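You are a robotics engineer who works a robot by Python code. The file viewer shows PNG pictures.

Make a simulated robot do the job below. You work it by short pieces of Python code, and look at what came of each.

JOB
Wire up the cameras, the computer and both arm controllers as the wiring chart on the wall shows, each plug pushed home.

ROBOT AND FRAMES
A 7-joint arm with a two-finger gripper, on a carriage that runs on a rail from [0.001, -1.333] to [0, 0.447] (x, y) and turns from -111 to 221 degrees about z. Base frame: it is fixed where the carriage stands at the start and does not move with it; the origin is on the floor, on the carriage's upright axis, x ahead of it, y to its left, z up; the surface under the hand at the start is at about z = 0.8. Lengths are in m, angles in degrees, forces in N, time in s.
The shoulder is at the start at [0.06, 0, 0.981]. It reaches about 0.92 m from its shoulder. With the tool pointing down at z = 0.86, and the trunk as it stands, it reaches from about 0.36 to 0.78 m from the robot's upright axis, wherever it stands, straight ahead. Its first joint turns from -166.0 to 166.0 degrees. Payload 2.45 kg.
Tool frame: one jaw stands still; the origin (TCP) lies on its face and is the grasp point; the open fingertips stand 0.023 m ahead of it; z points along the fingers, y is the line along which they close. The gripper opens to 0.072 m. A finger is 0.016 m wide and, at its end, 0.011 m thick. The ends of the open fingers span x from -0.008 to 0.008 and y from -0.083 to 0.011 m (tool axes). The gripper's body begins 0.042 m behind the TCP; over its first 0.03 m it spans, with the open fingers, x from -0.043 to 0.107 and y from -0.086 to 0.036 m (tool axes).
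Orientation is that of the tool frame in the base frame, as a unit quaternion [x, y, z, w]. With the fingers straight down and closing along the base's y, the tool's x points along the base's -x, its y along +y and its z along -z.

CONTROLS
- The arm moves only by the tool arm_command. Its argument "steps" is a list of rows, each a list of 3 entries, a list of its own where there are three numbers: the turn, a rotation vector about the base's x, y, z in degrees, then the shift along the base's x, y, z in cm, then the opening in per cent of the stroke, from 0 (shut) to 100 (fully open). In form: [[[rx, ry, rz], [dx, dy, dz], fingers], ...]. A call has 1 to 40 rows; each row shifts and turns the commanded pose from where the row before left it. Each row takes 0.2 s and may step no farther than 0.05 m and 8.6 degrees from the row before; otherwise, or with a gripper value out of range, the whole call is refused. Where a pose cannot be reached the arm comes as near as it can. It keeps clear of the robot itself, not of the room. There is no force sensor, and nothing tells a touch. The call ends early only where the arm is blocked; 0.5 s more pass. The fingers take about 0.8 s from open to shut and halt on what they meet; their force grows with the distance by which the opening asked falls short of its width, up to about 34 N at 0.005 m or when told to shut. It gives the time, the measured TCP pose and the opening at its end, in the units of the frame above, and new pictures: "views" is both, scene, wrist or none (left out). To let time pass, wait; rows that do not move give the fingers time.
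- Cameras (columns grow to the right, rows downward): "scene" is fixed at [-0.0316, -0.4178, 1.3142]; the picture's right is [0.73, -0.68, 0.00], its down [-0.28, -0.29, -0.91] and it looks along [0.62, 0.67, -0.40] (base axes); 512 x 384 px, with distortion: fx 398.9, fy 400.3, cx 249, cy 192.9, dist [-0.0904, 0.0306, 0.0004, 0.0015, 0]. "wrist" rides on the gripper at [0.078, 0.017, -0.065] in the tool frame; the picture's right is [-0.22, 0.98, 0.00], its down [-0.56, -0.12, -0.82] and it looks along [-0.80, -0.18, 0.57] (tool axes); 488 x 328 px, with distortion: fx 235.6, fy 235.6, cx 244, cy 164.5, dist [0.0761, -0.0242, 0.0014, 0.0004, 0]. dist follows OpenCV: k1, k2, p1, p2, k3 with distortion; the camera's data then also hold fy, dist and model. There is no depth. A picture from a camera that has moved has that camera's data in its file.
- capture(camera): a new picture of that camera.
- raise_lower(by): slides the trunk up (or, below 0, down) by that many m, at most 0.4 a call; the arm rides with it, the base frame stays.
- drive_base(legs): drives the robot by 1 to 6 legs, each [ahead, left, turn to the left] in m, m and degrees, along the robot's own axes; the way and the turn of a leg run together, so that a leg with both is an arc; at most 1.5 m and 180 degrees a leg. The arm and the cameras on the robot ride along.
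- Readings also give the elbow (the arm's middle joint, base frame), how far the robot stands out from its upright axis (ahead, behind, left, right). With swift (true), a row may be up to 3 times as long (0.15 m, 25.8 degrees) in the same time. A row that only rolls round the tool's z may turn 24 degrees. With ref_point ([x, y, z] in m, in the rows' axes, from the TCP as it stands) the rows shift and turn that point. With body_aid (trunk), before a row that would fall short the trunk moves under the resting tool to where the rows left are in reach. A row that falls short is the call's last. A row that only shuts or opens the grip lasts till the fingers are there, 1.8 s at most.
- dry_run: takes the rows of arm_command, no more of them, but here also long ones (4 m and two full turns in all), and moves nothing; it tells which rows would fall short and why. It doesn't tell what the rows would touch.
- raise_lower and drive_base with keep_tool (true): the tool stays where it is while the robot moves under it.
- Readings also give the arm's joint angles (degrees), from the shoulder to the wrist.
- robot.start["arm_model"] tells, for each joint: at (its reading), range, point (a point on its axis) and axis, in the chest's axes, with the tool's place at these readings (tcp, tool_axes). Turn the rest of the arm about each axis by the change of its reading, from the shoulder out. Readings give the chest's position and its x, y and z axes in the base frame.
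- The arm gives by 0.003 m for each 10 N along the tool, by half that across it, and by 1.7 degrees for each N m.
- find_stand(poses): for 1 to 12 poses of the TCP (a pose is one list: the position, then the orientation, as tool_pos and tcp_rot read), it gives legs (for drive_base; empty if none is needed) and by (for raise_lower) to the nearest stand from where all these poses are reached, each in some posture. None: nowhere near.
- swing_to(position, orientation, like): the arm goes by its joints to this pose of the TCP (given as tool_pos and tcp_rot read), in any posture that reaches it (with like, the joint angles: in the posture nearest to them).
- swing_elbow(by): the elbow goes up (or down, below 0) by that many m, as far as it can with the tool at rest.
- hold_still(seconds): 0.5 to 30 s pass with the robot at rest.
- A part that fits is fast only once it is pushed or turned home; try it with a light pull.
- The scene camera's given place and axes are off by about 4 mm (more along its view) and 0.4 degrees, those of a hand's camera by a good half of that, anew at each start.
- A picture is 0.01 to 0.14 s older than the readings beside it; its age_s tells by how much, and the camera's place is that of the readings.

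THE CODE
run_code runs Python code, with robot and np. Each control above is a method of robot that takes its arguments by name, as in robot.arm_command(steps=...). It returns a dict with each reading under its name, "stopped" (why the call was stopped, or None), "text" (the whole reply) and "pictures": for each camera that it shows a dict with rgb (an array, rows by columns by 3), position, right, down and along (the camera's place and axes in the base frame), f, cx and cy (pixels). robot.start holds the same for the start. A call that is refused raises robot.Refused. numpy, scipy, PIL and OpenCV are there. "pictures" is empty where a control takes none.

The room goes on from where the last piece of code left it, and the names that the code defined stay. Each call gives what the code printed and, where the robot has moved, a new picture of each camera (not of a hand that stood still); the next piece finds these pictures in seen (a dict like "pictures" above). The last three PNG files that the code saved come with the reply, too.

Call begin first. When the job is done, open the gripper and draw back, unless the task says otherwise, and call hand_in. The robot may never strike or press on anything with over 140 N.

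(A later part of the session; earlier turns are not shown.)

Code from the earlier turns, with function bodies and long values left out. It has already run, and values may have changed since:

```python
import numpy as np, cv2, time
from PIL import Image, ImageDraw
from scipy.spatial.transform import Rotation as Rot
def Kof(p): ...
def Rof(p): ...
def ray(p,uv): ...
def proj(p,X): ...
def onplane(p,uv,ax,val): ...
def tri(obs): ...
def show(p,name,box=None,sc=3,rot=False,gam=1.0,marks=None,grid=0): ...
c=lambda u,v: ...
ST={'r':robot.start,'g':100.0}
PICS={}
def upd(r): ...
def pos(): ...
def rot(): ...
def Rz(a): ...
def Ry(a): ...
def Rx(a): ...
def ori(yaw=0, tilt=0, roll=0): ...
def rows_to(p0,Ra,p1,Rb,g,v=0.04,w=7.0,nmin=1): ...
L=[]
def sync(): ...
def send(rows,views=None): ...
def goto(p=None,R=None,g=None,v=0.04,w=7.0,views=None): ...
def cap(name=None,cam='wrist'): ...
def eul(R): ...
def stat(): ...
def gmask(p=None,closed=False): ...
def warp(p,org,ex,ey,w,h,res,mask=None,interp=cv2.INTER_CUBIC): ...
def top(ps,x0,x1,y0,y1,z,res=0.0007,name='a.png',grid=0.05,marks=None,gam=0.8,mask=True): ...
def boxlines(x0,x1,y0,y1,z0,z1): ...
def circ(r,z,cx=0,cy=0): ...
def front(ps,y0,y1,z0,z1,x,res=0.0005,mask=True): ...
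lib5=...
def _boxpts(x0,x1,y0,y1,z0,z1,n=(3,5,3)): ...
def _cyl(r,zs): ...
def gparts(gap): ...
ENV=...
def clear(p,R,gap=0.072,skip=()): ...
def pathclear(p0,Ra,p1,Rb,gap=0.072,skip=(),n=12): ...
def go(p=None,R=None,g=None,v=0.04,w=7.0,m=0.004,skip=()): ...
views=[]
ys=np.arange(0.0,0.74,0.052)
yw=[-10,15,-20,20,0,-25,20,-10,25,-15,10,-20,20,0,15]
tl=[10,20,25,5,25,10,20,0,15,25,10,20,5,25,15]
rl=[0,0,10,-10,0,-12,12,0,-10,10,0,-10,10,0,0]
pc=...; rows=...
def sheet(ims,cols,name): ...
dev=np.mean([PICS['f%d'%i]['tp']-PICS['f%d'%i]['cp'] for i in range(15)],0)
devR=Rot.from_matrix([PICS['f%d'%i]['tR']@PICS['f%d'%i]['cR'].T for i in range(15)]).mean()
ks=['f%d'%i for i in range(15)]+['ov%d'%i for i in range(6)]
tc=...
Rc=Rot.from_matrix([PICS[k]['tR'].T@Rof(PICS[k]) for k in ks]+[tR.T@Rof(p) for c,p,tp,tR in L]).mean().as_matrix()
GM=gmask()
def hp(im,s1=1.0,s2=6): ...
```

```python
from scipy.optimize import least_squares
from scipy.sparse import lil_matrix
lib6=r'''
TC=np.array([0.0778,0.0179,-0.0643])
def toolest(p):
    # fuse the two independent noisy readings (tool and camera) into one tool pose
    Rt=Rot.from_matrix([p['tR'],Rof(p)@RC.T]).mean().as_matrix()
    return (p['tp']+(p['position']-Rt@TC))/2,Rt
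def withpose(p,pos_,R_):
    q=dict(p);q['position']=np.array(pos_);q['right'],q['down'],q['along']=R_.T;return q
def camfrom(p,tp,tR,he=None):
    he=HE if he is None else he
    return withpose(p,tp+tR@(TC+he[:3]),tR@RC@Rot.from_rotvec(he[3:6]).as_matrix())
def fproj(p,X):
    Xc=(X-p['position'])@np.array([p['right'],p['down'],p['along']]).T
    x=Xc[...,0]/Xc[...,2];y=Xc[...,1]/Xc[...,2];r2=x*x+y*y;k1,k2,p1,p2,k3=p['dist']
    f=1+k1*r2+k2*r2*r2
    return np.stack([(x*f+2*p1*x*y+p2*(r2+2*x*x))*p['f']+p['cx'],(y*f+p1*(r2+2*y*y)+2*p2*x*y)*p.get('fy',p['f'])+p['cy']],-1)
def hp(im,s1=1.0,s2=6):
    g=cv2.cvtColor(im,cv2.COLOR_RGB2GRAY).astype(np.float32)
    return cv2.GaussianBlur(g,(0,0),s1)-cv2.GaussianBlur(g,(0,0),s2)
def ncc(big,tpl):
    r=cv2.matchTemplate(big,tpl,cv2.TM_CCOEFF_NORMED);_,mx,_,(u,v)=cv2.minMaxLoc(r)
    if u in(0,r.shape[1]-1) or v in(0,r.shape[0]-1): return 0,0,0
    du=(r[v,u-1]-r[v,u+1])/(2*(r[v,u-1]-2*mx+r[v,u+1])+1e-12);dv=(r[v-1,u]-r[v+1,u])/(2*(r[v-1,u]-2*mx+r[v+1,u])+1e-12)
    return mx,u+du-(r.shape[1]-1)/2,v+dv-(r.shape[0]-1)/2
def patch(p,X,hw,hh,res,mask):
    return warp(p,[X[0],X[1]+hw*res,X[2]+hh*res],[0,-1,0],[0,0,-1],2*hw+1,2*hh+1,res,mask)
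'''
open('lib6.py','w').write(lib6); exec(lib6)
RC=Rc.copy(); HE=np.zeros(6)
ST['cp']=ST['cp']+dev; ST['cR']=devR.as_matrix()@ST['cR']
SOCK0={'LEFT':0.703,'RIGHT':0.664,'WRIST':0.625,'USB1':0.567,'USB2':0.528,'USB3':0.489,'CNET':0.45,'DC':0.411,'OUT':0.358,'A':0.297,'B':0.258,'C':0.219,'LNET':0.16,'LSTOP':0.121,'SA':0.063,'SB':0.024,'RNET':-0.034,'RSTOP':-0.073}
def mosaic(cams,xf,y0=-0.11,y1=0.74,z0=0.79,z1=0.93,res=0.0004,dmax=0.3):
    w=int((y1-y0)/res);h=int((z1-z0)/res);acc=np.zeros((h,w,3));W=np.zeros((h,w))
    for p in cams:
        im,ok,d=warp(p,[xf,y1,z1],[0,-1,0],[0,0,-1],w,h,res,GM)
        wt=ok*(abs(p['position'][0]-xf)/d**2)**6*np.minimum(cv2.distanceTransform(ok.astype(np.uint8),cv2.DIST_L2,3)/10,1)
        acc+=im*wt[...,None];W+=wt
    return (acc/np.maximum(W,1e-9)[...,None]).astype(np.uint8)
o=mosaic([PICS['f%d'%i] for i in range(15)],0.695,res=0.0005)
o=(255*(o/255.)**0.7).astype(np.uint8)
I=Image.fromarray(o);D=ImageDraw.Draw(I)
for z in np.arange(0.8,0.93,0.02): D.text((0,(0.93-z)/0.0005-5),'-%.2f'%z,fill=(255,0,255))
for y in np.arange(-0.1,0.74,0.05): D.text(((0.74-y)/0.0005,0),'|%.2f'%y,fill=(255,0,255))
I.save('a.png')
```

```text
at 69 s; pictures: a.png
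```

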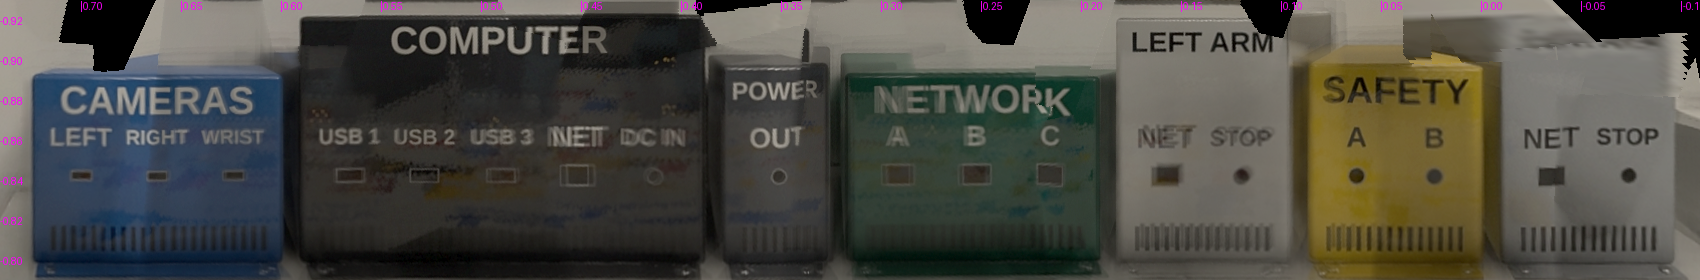

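```python
SY={'LEFT':0.700,'RIGHT':0.662,'WRIST':0.6235,'USB1':0.565,'USB2':0.528,'USB3':0.489,'CNET':0.4515,'DC':0.413,'OUT':0.351,'A':0.291,'B':0.253,'C':0.2155,'LNET':0.157,'LSTOP':0.119,'SA':0.062,'SB':0.023,'RNET':-0.035,'RSTOP':-0.074}
LM=[]
for k,y in SY.items():
    if k in('A','B','C','SA','SB'): LM.append([0.695,y,0.862])
    else: LM+= [[0.695,y+0.008,0.862],[0.695,y-0.008,0.862]]
    if k not in ('USB1','USB2','USB3','CNET','DC'): LM.append([0.695,y,0.843])
for ya,yb,z in [(0.70,0.62,0.88),(0.535,0.445,0.91),(0.365,0.34,0.885),(0.293,0.215,0.88),(0.165,0.113,0.909),(0.07,0.015,0.885),(-0.028,-0.082,0.909)]:
    for y in np.linspace(ya,yb,int((ya-yb)/0.018)+1): LM.append([0.695,y,z])
for y in [0.71,0.612,0.165,0.11,0.072,0.015,-0.026,-0.082]: LM.append([0.695,y,0.812])
LM=np.array(LM);print(len(LM))
VK=['f%d'%i for i in range(15)]
res=0.0003
def match_all(cams,LM,sr=14,hw=30,hh=24,thr=0.7):
    obs=[]
    for j,X in enumerate(LM):
        c=[]
        for i,p in enumerate(cams):
            dv=X-p['position'];d=np.linalg.norm(dv);q=abs(dv[0])/d**2
            if q<2.6: continue
            im,ok,_=patch(p,X,hw+sr,hh+sr,res,GM)
            if ok[sr-5:-sr+5,sr-5:-sr+5].all(): c.append((q,i,hp(im,1.0,8)))
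        if len(c)<2: continue
        c.sort(key=lambda t:-t[0]);tpl=c[0][2][sr:-sr,sr:-sr];o=[(c[0][1],j,fproj(cams[c[0][1]],X))]
        for q,i,g in c[1:]:
            mx,du,dv=ncc(g,tpl)
            if mx>thr: o.append((i,j,fproj(cams[i],X+np.array([0,-du*res,-dv*res]))))
        if len(o)>1: obs+=o
    return obs
def runBA(VK,obs,LM,he0,x0=None,sp=0.0005,sa=0.07,free_f=False):
    T=[toolest(PICS[k]) for k in VK];nv=len(VK);nl=len(LM)
    oi=np.array([o[0] for o in obs]);oj=np.array([o[1] for o in obs]);uv=np.array([o[2] for o in obs])
    def unpack(x):
        he=x[:6]*1e-3;dv=x[9:9+6*nv].reshape(nv,6)*1e-3;P=LM.copy();P[:,1:]+=x[9+6*nv:].reshape(nl,2)*1e-3
        P[:,0]=0.695+x[6]*1e-3+x[7]*1e-3*(P[:,1]-0.3)+x[8]*1e-3*(P[:,2]-0.86)
        cams=[camfrom(PICS[k],T[i][0]+dv[i,:3],Rot.from_rotvec(dv[i,3:]).as_matrix()@T[i][1],he) for i,k in enumerate(VK)]
        return he,dv,P,cams
    def f(x):
        he,dv,P,cams=unpack(x);r=np.zeros((len(obs),2))
        for i in range(nv):
            s=oi==i
            if s.any(): r[s]=fproj(cams[i],P[oj[s]])-uv[s]
        return np.r_[r.ravel()/0.2,(dv[:,:3]/sp).ravel(),(dv[:,3:]/np.radians(sa)).ravel(),he[:3]/0.002,he[3:]/np.radians(0.25),x[9+6*nv:]/10,x[7]/5,x[8]/2]
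    x0=np.zeros(9+6*nv+2*nl);x0[:6]=he0*1e3
    s=least_squares(f,x0,loss='soft_l1',f_scale=2.0,max_nfev=30)
    he,dv,P,cams=unpack(s.x);r=s.fun[:2*len(obs)]*0.2
    cov=np.linalg.inv(s.jac.T@s.jac)
    print('n',len(obs),'rms',r.std(),'med',np.median(abs(r)),'he',he[:3]*1e3,np.degrees(he[3:]),'plane',s.x[6:9],'sd',np.sqrt(np.diag(cov)[:9]))
    return he,dv,P,cams,s.x
t0=time.time()
cams=[camfrom(PICS[k],*toolest(PICS[k])) for k in VK]
P=LM.copy();he=np.zeros(6)
for it in range(3):
    obs=match_all(cams,P,sr=16 if it==0 else 8)
    he,dv,P,cams,xx=runBA(VK,obs,P,he)
print(np.round(dv[:,:3]*1e3,2),np.round(np.degrees(dv[:,3:]),2),time.time()-t0)
```

```text
81
n 155 rms 0.05691191194510904 med 0.029383591613864724 he [-2.2878 -0.1768 -0.3424] [-0.1529 -0.0127  0.0905] plane [ 1.0206 -1.3215  1.6314] sd [0.4787 0.503  0.6418 1.2383 1.0896 0.7542 0.4593 1.1362 1.6735]
n 151 rms 0.05757179130289592 med 0.0301705476205143 he [-2.3794 -0.1755 -0.6637] [-0.1567 -0.0107  0.0933] plane [ 1.0185 -1.3325  1.4908] sd [0.475  0.5136 0.6416 1.2479 1.135  0.7636 0.4569 1.1407 1.6603]
n 155 rms 0.06323114294319623 med 0.030315327281385862 he [-2.4184 -0.1289 -0.7478] [-0.1521 -0.0103  0.0924] plane [ 1.0201 -1.4169  1.5296] sd [0.4734 0.5129 0.6393 1.2407 1.131  0.7633 0.4566 1.1384 1.6561]
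[[ 0.3  -0.1  -0.09]
 [ 0.09  0.02 -0.01]
 [-0.62 -0.13  0.36]
 [-0.36  0.09  0.01]
 [ 0.23  0.6  -0.54]
 [ 0.09 -0.21 -0.4 ]
 [-0.17 -0.16 -0.12]
 [-0.41 -0.39  0.55]
 [ 0.9   0.24  0.3 ]
 [ 0.25 -0.36  0.27]
 [-0.15  0.93  0.57]
 [ 0.1   0.04 -0.4 ]
 [-0.05 -0.33 -0.1 ]
 [-0.32  0.06 -0.85]
 [ 0.21 -0.03  0.32]] [[ 0.02 -0.    0.01]
 [-0.03 -0.01 -0.02]
 [-0.03  0.01  0.  ]
 [ 0.   -0.01  0.01]
 [ 0.05  0.01  0.02]
 [-0.02 -0.    0.01]
 [-0.04  0.    0.01]
 [-0.01 -0.01 -0.02]
 [ 0.04 -0.02 -0.01]
 [-0.   -0.01  0.01]
 [-0.01 -0.    0.02]
 [ 0.04 -0.01 -0.03]
 [-0.02  0.01 -0.01]
 [ 0.02  0.02 -0.  ]
 [-0.   -0.01  0.  ]] 23.689789056777954
at 69 s; pictures: none, as the robot has not moved
```

```python
HE=he.copy();CAMS=dict(zip(VK,cams));LMP=P.copy();PL=xx[6:9].copy()
XF=0.696
o=mosaic(cams,XF,res=0.0002,z0=0.82,z1=0.875)
o=(255*(o/255.)**0.7).astype(np.uint8)
w=o.shape[1]//3
Image.fromarray(np.vstack([o[:,i*w:(i+1)*w] for i in range(3)])).save('a.png')
def toolcam(p): return camfrom(p,np.zeros(3),np.eye(3))
p=PICS['f14'];q=toolcam(p)
Ls=boxlines(-.008,.008,0,.011,-.03,.023)+boxlines(-.008,.008,-.0831,-.0721,-.03,.023)
show(p,'b.png',box=(60,80,300,240),sc=6,gam=0.5,marks=[fproj(q,l) for l in Ls],rot=True)
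```

```text
at 69 s; pictures: a.png, b.png
```

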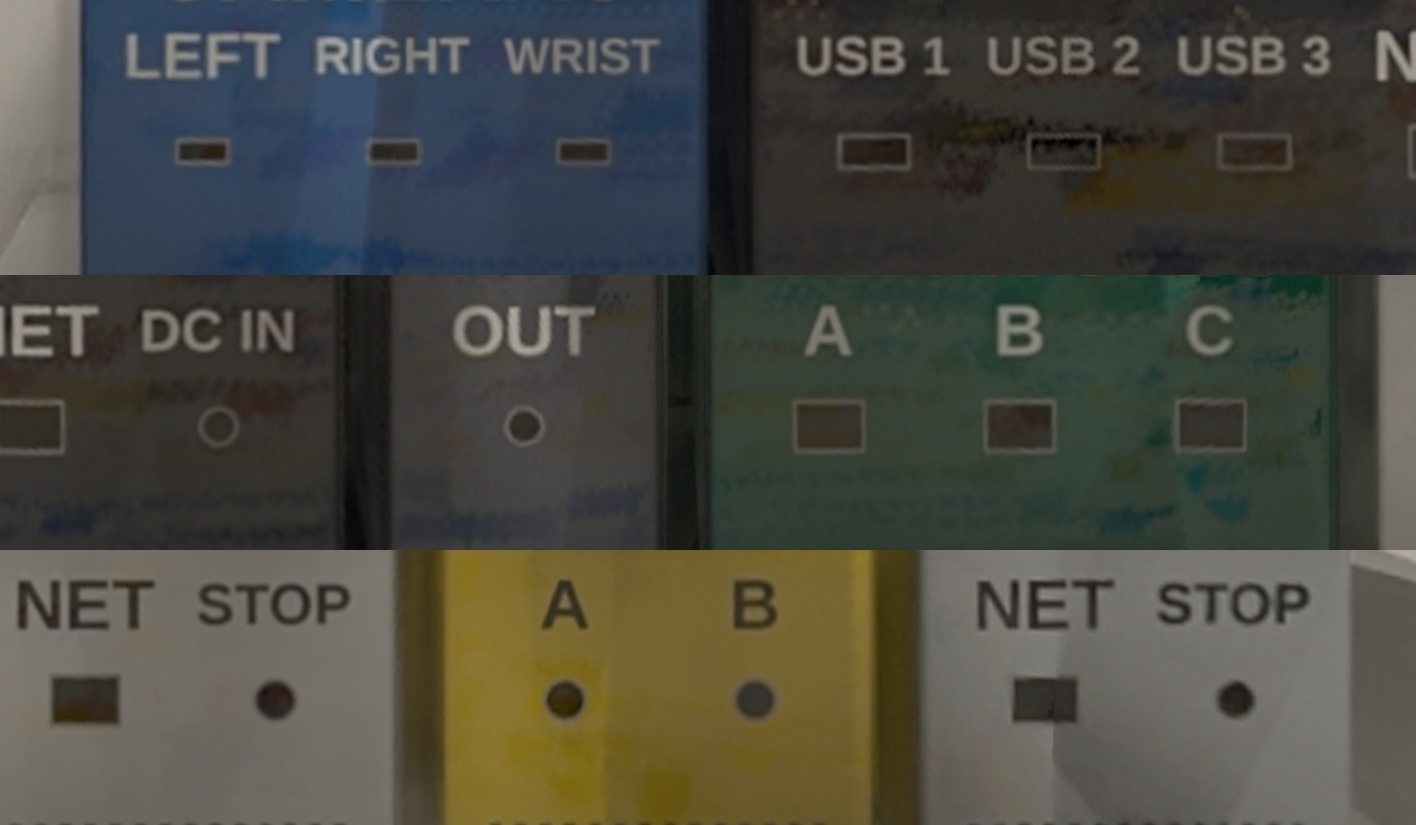

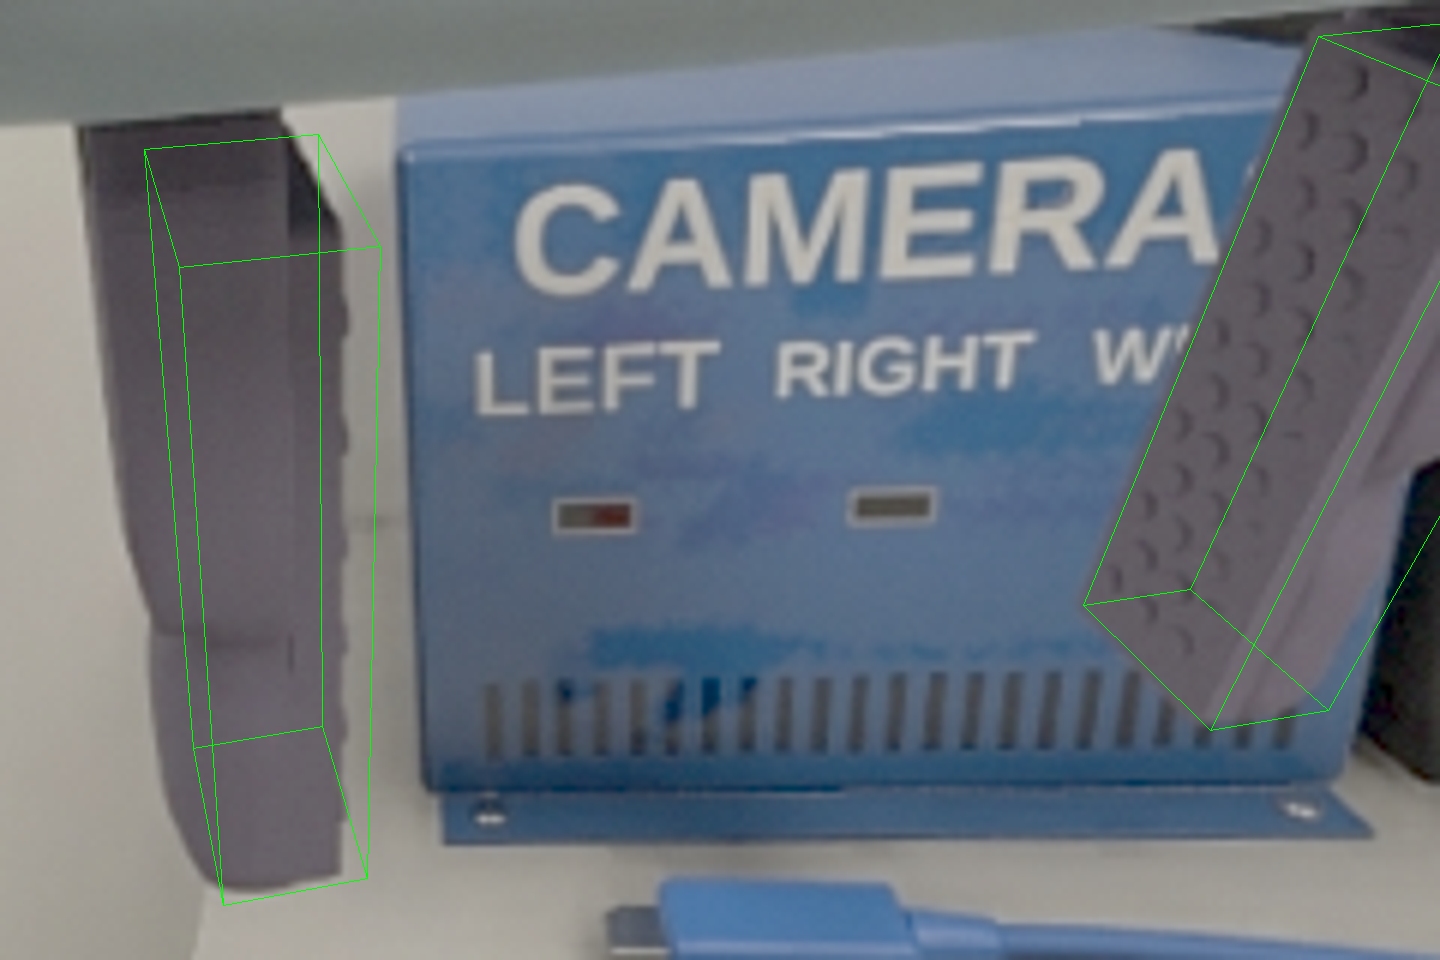

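```python
go([0.56,0.72,0.95],ori(40,30))
ims=[]
for g in [100,70,45,25,12,0]:
    goto(g=g); upd(robot.hold_still(seconds=0.5)); p=cap('g%d'%g); p['gap']=ST['r']['finger_gap'];gp=p['gap'];print(gp)
    q=toolcam(p)
    Ls=boxlines(-.008,.008,0,.011,-.03,.023)[:0]+[np.array([[.008,0,-.03],[.008,0,.023],[.008,.011,.023]]),np.array([[-.008,-gp,-.03],[-.008,-gp,.023],[.008,-gp,.023],[.008,-gp,-.03]])]
    ims.append(show(p,None,box=(80,80,280,225),sc=4,gam=0.5,marks=[fproj(q,l) for l in Ls]))
sheet(ims,2,'a.png')
```

```text
0.0721
0.0501
0.0324
0.0179
0.0081
0.0001
at 77 s; pictures: scene, wrist, a.png
```

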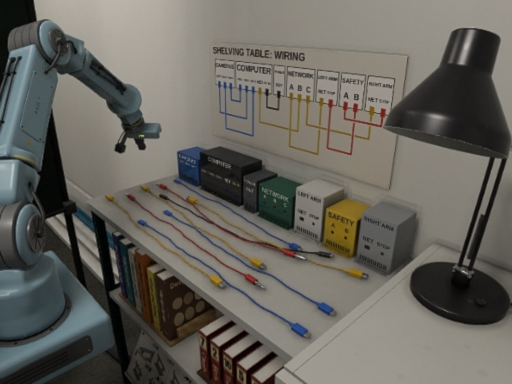

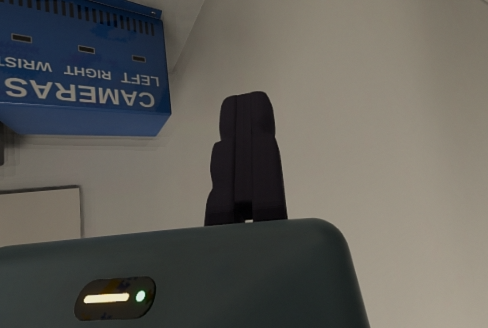

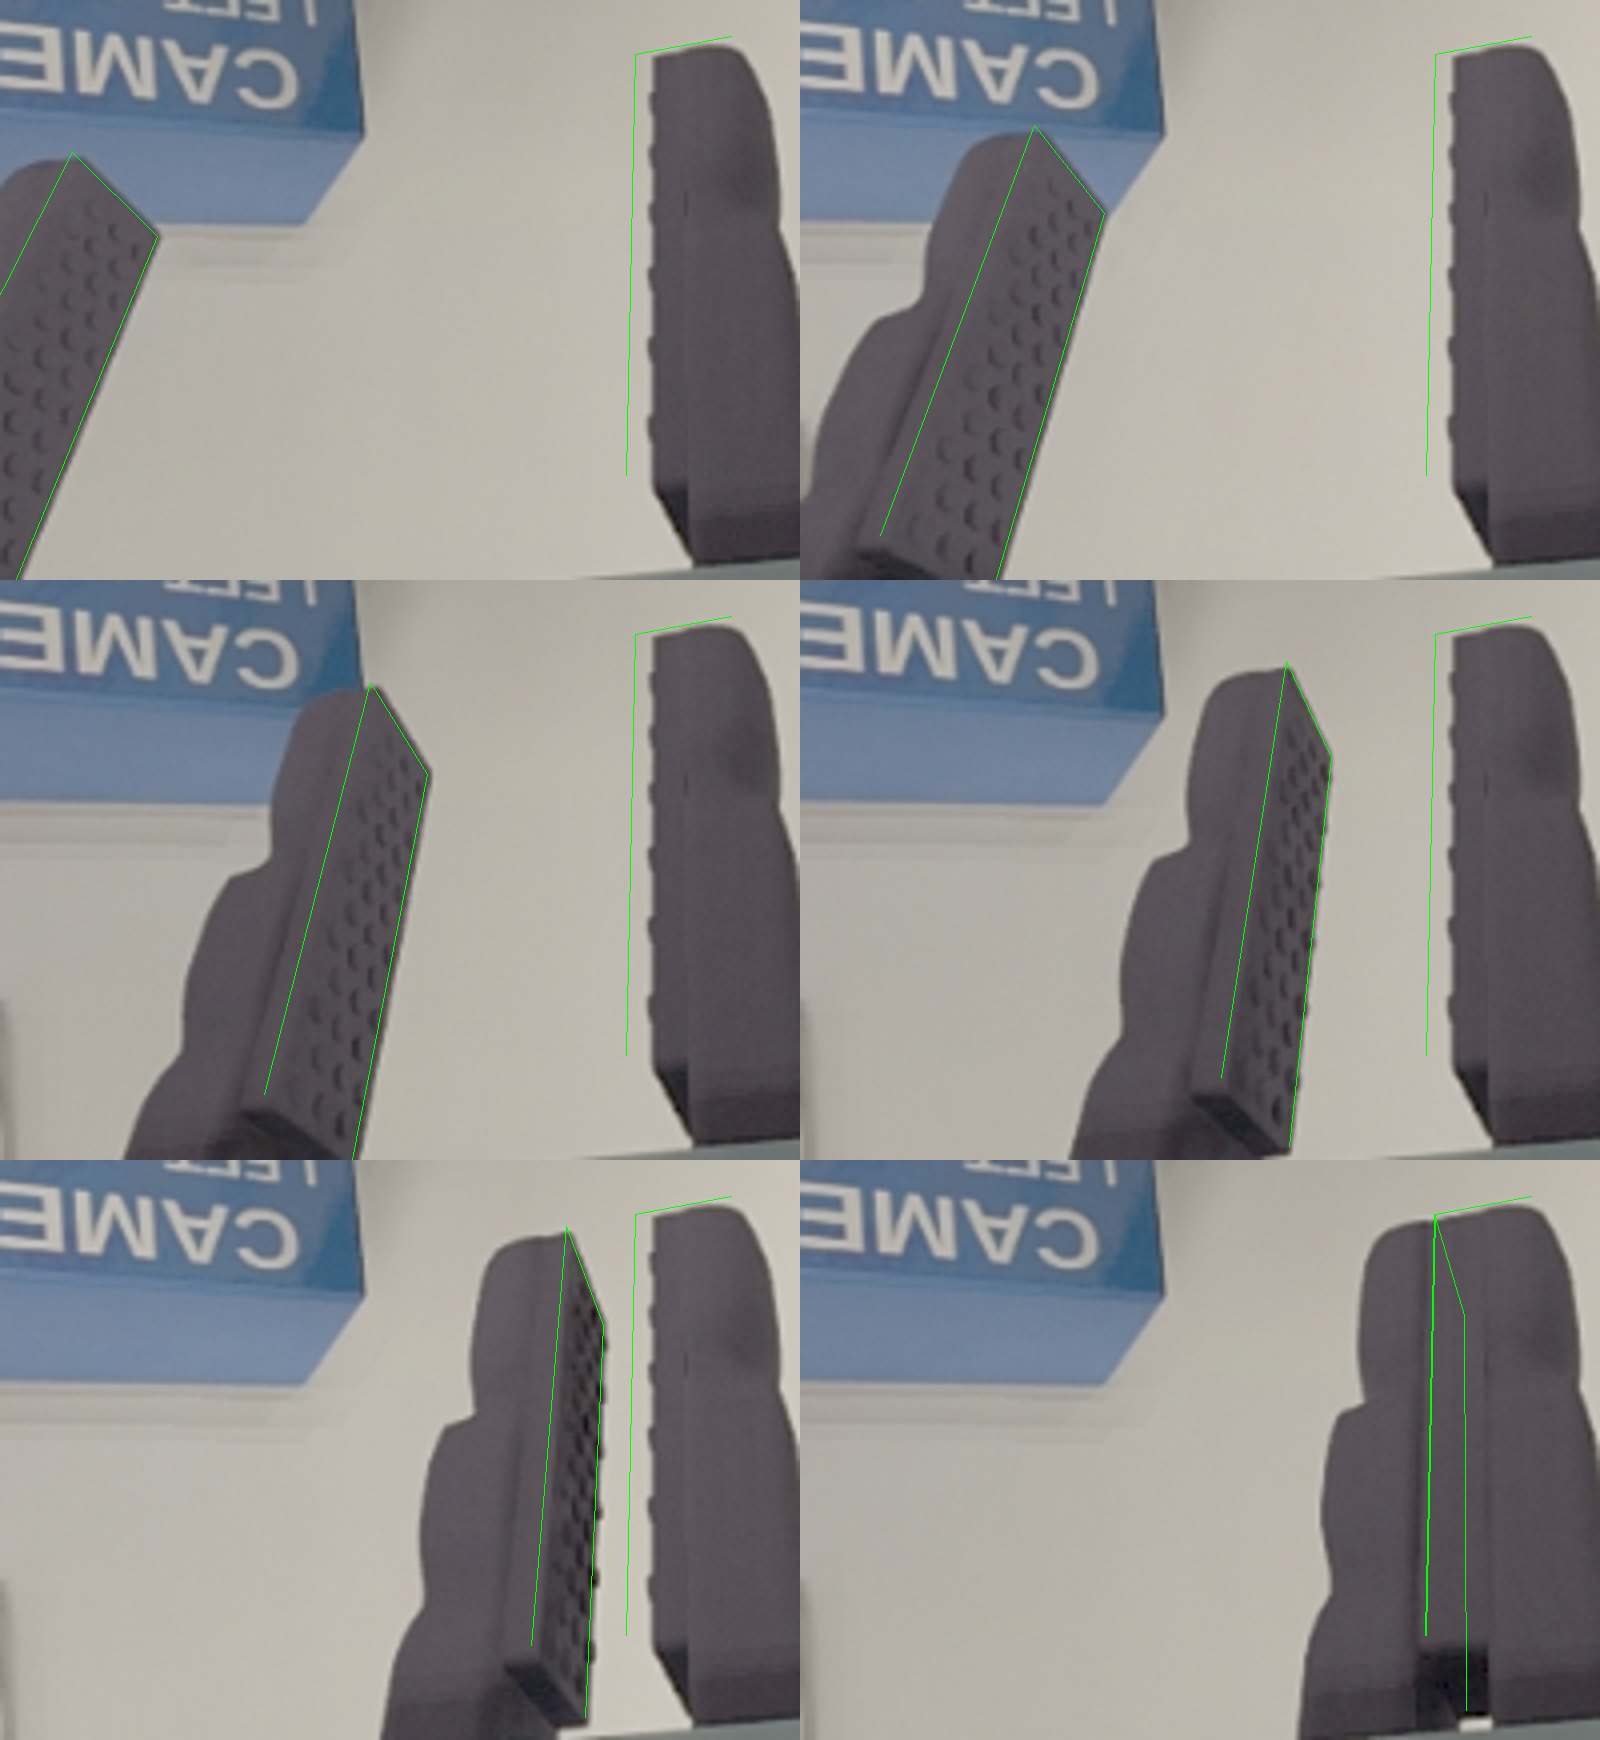

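```python
def xface(y,z): return 0.695+PL[0]*1e-3+PL[1]*1e-3*(y-0.3)+PL[2]*1e-3*(z-0.86)
SOCK={};ims=[]
for k,y in SY.items():
    z=0.8448
    for it in range(2):
        o=mosaic(cams,xface(y,z),y0=y-0.01205,y1=y+0.012,z0=z-0.00905,z1=z+0.009,res=0.0001)[:181,:241]
        o=np.pad(o,((0,181-o.shape[0]),(0,241-o.shape[1]),(0,0)),mode='edge')
        g=hp(o,2,10);hw=80 if k in('USB1','USB2','USB3','CNET','A','B','C','LNET','RNET') else 62; hh=60 if k in('CNET','A','B','C','LNET','RNET') else 48
        t=g[90-hh:90+hh+1,120-hw:120+hw+1][::-1,::-1].copy()
        mx,du,dv=ncc(g,t);y-=du/2*1e-4;z-=dv/2*1e-4
    SOCK[k]=np.array([xface(y,z),y,z]);print(k,np.round(SOCK[k],5),round(mx,2))
    I=Image.fromarray((255*(o/o.max())).astype(np.uint8));D=ImageDraw.Draw(I);D.line([120,0,120,180],fill=(0,255,0));D.line([0,90,240,90],fill=(0,255,0));ims.append(I)
sheet(ims,6,'a.png')
```

```text
LEFT [0.6954 0.6996 0.845 ] 0.97
RIGHT [0.6955 0.6614 0.8449] 0.92
WRIST [0.6955 0.6234 0.8449] 0.97
USB1 [0.6956 0.5652 0.8449] 0.96
USB2 [0.6957 0.5273 0.8449] 0.82
USB3 [0.6957 0.4892 0.8448] 0.93
CNET [0.6958 0.4511 0.8448] 0.97
DC [0.6958 0.4131 0.8448] 0.96
OUT [0.6959 0.352  0.8448] 0.95
A [0.696  0.291  0.8448] 0.98
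B [0.6961 0.2529 0.8448] 0.94
C [0.6961 0.2148 0.8449] 0.92
LNET [0.6962 0.1566 0.845 ] 0.99
LSTOP [0.6963 0.1186 0.8449] 0.98
SA [0.6963 0.0607 0.8449] 0.97
SB [0.6964 0.0226 0.8449] 0.99
RNET [ 0.6965 -0.0355  0.8449] 0.89
RSTOP [ 0.6965 -0.0738  0.8448] 0.96
at 77 s; pictures: a.png
```

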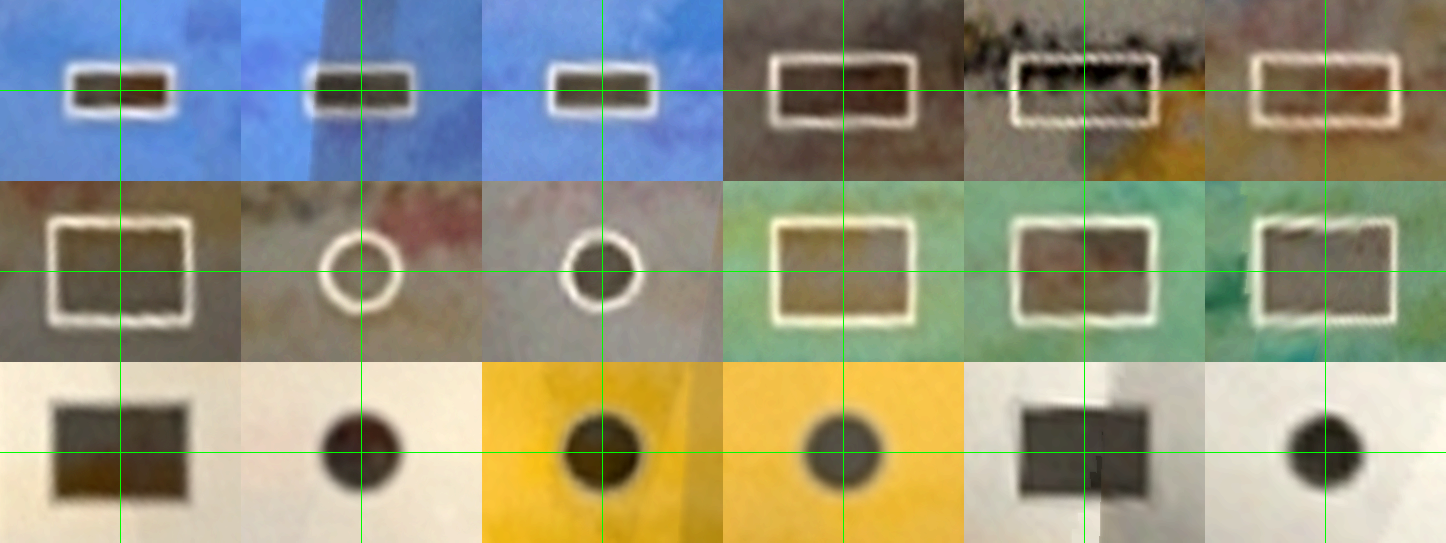

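```python
def cal(p): return camfrom(p,*toolest(p))
go([0.53,0.62,0.95],ori(0,-30),g=100)
ims=[]
for i,(x,y) in enumerate([(0.63,0.62),(0.56,0.62),(0.56,0.46),(0.46,0.44),(0.46,0.62)]):
    go([x,y,0.862],ori(0,-25 if x>0.6 else -30) if x<0.6 else ori(0,-5)); upd(robot.hold_still(seconds=0.5)); stat(); p=cap('t%d'%i)
    ims.append(show(p,None,sc=2,rot=True,gam=0.8,box=(150,0,488,230)))
sheet(ims,2,'a.png')
```

```text
t 81.2 cmd [0.63  0.62  0.862] y/t/r [-0. -5.  0.] dev [ 0.3  1.3 -0.5] [-0.1  0.   0.2] gap 0.0721 q [-42.9, 61.9, -33.1, 60.1, 8.5, 84.2, -12.9] chest [0.3   0.984]
t 82.8 cmd [0.56  0.62  0.862] y/t/r [ -0. -30.   0.] dev [ 0.   0.7 -0.7] [ 0.2 -0.2 -0.1] gap 0.0721 q [-39.1, 62.9, -25.0, 59.1, -3.9, 112.0, -23.2] chest [0.3   0.984]
t 84.6 cmd [0.56  0.46  0.862] y/t/r [ -0. -30.   0.] dev [-2.1  0.8  0.6] [ 0.2 -0.1 -0.2] gap 0.0721 q [-31.6, 54.8, -29.5, 79.7, -3.2, 100.0, -35.3] chest [0.299 0.98 ]
t 86.1 cmd [0.46  0.44  0.862] y/t/r [ -0. -30.   0.] dev [ 0.1  1.1 -1.8] [ 0.2 -0.1 -0.2] gap 0.0721 q [-37.4, 44.9, -31.1, 104.5, 3.8, 82.7, -32.8] chest [0.299 0.98 ]
t 88.0 cmd [0.46  0.62  0.862] y/t/r [ -0. -30.   0.] dev [-0.6  0.3 -1. ] [-0.  -0.1 -0. ] gap 0.0721 q [-49.6, 51.8, -27.5, 86.4, 6.6, 93.9, -18.9] chest [0.299 0.98 ]
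at 88 s; pictures: scene, wrist, a.png
```

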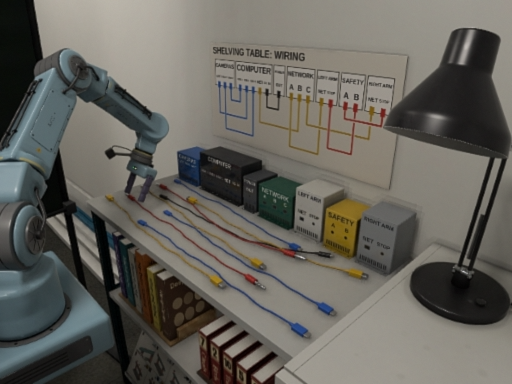

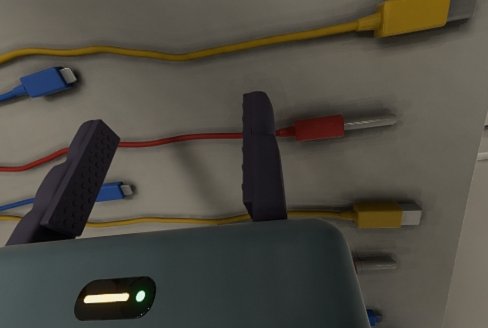

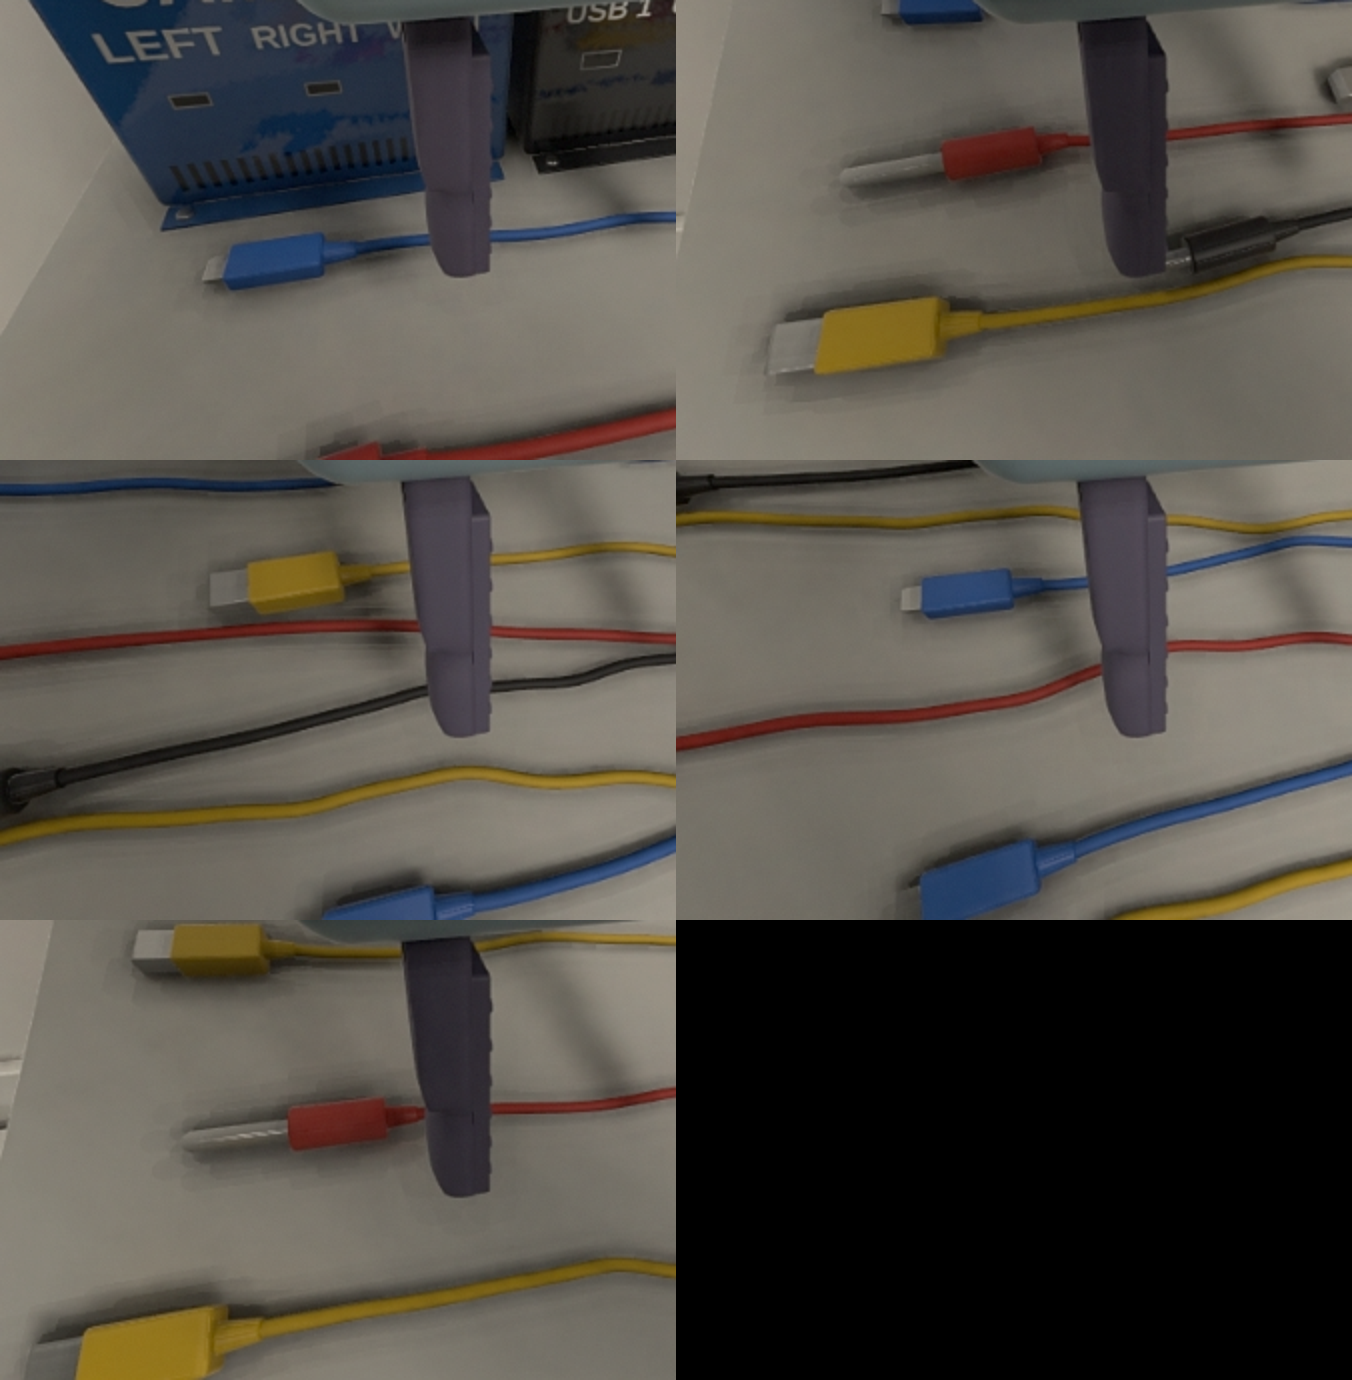

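```python
go([0.50,0.3,0.93],ori(0,-20))
ims=[]
for i,(x,y,t) in enumerate([(0.45,0.07,-30),(0.53,0.06,-30),(0.62,0.06,-8),(0.62,-0.01,-8),(0.52,-0.01,-25),(0.45,-0.01,-25)]):
    go([x,y,0.865],ori(0,t)); upd(robot.hold_still(seconds=0.5)); stat(); p=cap('u%d'%i)
    ims.append(show(p,None,sc=2,rot=True,gam=0.8,box=(60,0,430,230)))
sheet(ims,2,'a.png')
```

```text
t 92.6 cmd [0.45  0.07  0.865] y/t/r [ -0. -30.   0.] dev [-0.8 -2.1  0.4] [ 0.2 -0.2 -0.1] gap 0.0721 q [0.3, 49.0, -39.0, 99.5, -8.8, 77.8, -65.0] chest [0.299 0.981]
t 94.1 cmd [0.53  0.06  0.865] y/t/r [ -0. -30.   0.] dev [ 0.  -0.5  1.5] [-0.1 -0.1  0.1] gap 0.0721 q [3.7, 56.2, -35.7, 79.8, -13.8, 92.7, -66.4] chest [0.299 0.981]
t 95.8 cmd [0.62  0.06  0.865] y/t/r [-0. -8.  0.] dev [1.2 1.3 0.2] [0.1 0.3 0.2] gap 0.0721 q [5.7, 56.5, -32.6, 72.0, 3.0, 78.5, -61.7] chest [0.299 0.981]
t 97.2 cmd [ 0.62  -0.01   0.865] y/t/r [-0. -8.  0.] dev [ 1.  -1.1  0.6] [-0.2  0.   0.1] gap 0.0721 q [13.9, 60.4, -31.4, 62.2, -0.1, 83.6, -66.5] chest [0.299 0.981]
t 98.7 cmd [ 0.52  -0.01   0.865] y/t/r [ -0. -25.   0.] dev [ 0.1  0.8 -0.5] [-0.2 -0.   0.2] gap 0.0721 q [10.7, 56.9, -36.3, 76.8, -10.8, 88.3, -70.9] chest [0.299 0.98 ]
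t 100.0 cmd [ 0.45  -0.01   0.865] y/t/r [ -0. -25.   0.] dev [-1.5  0.   2.4] [-0.3  0.1  0.2] gap 0.0721 q [9.7, 50.6, -38.5, 93.0, -7.5, 75.8, -71.1] chest [0.299 0.981]
at 100 s; pictures: scene, wrist, a.png
```

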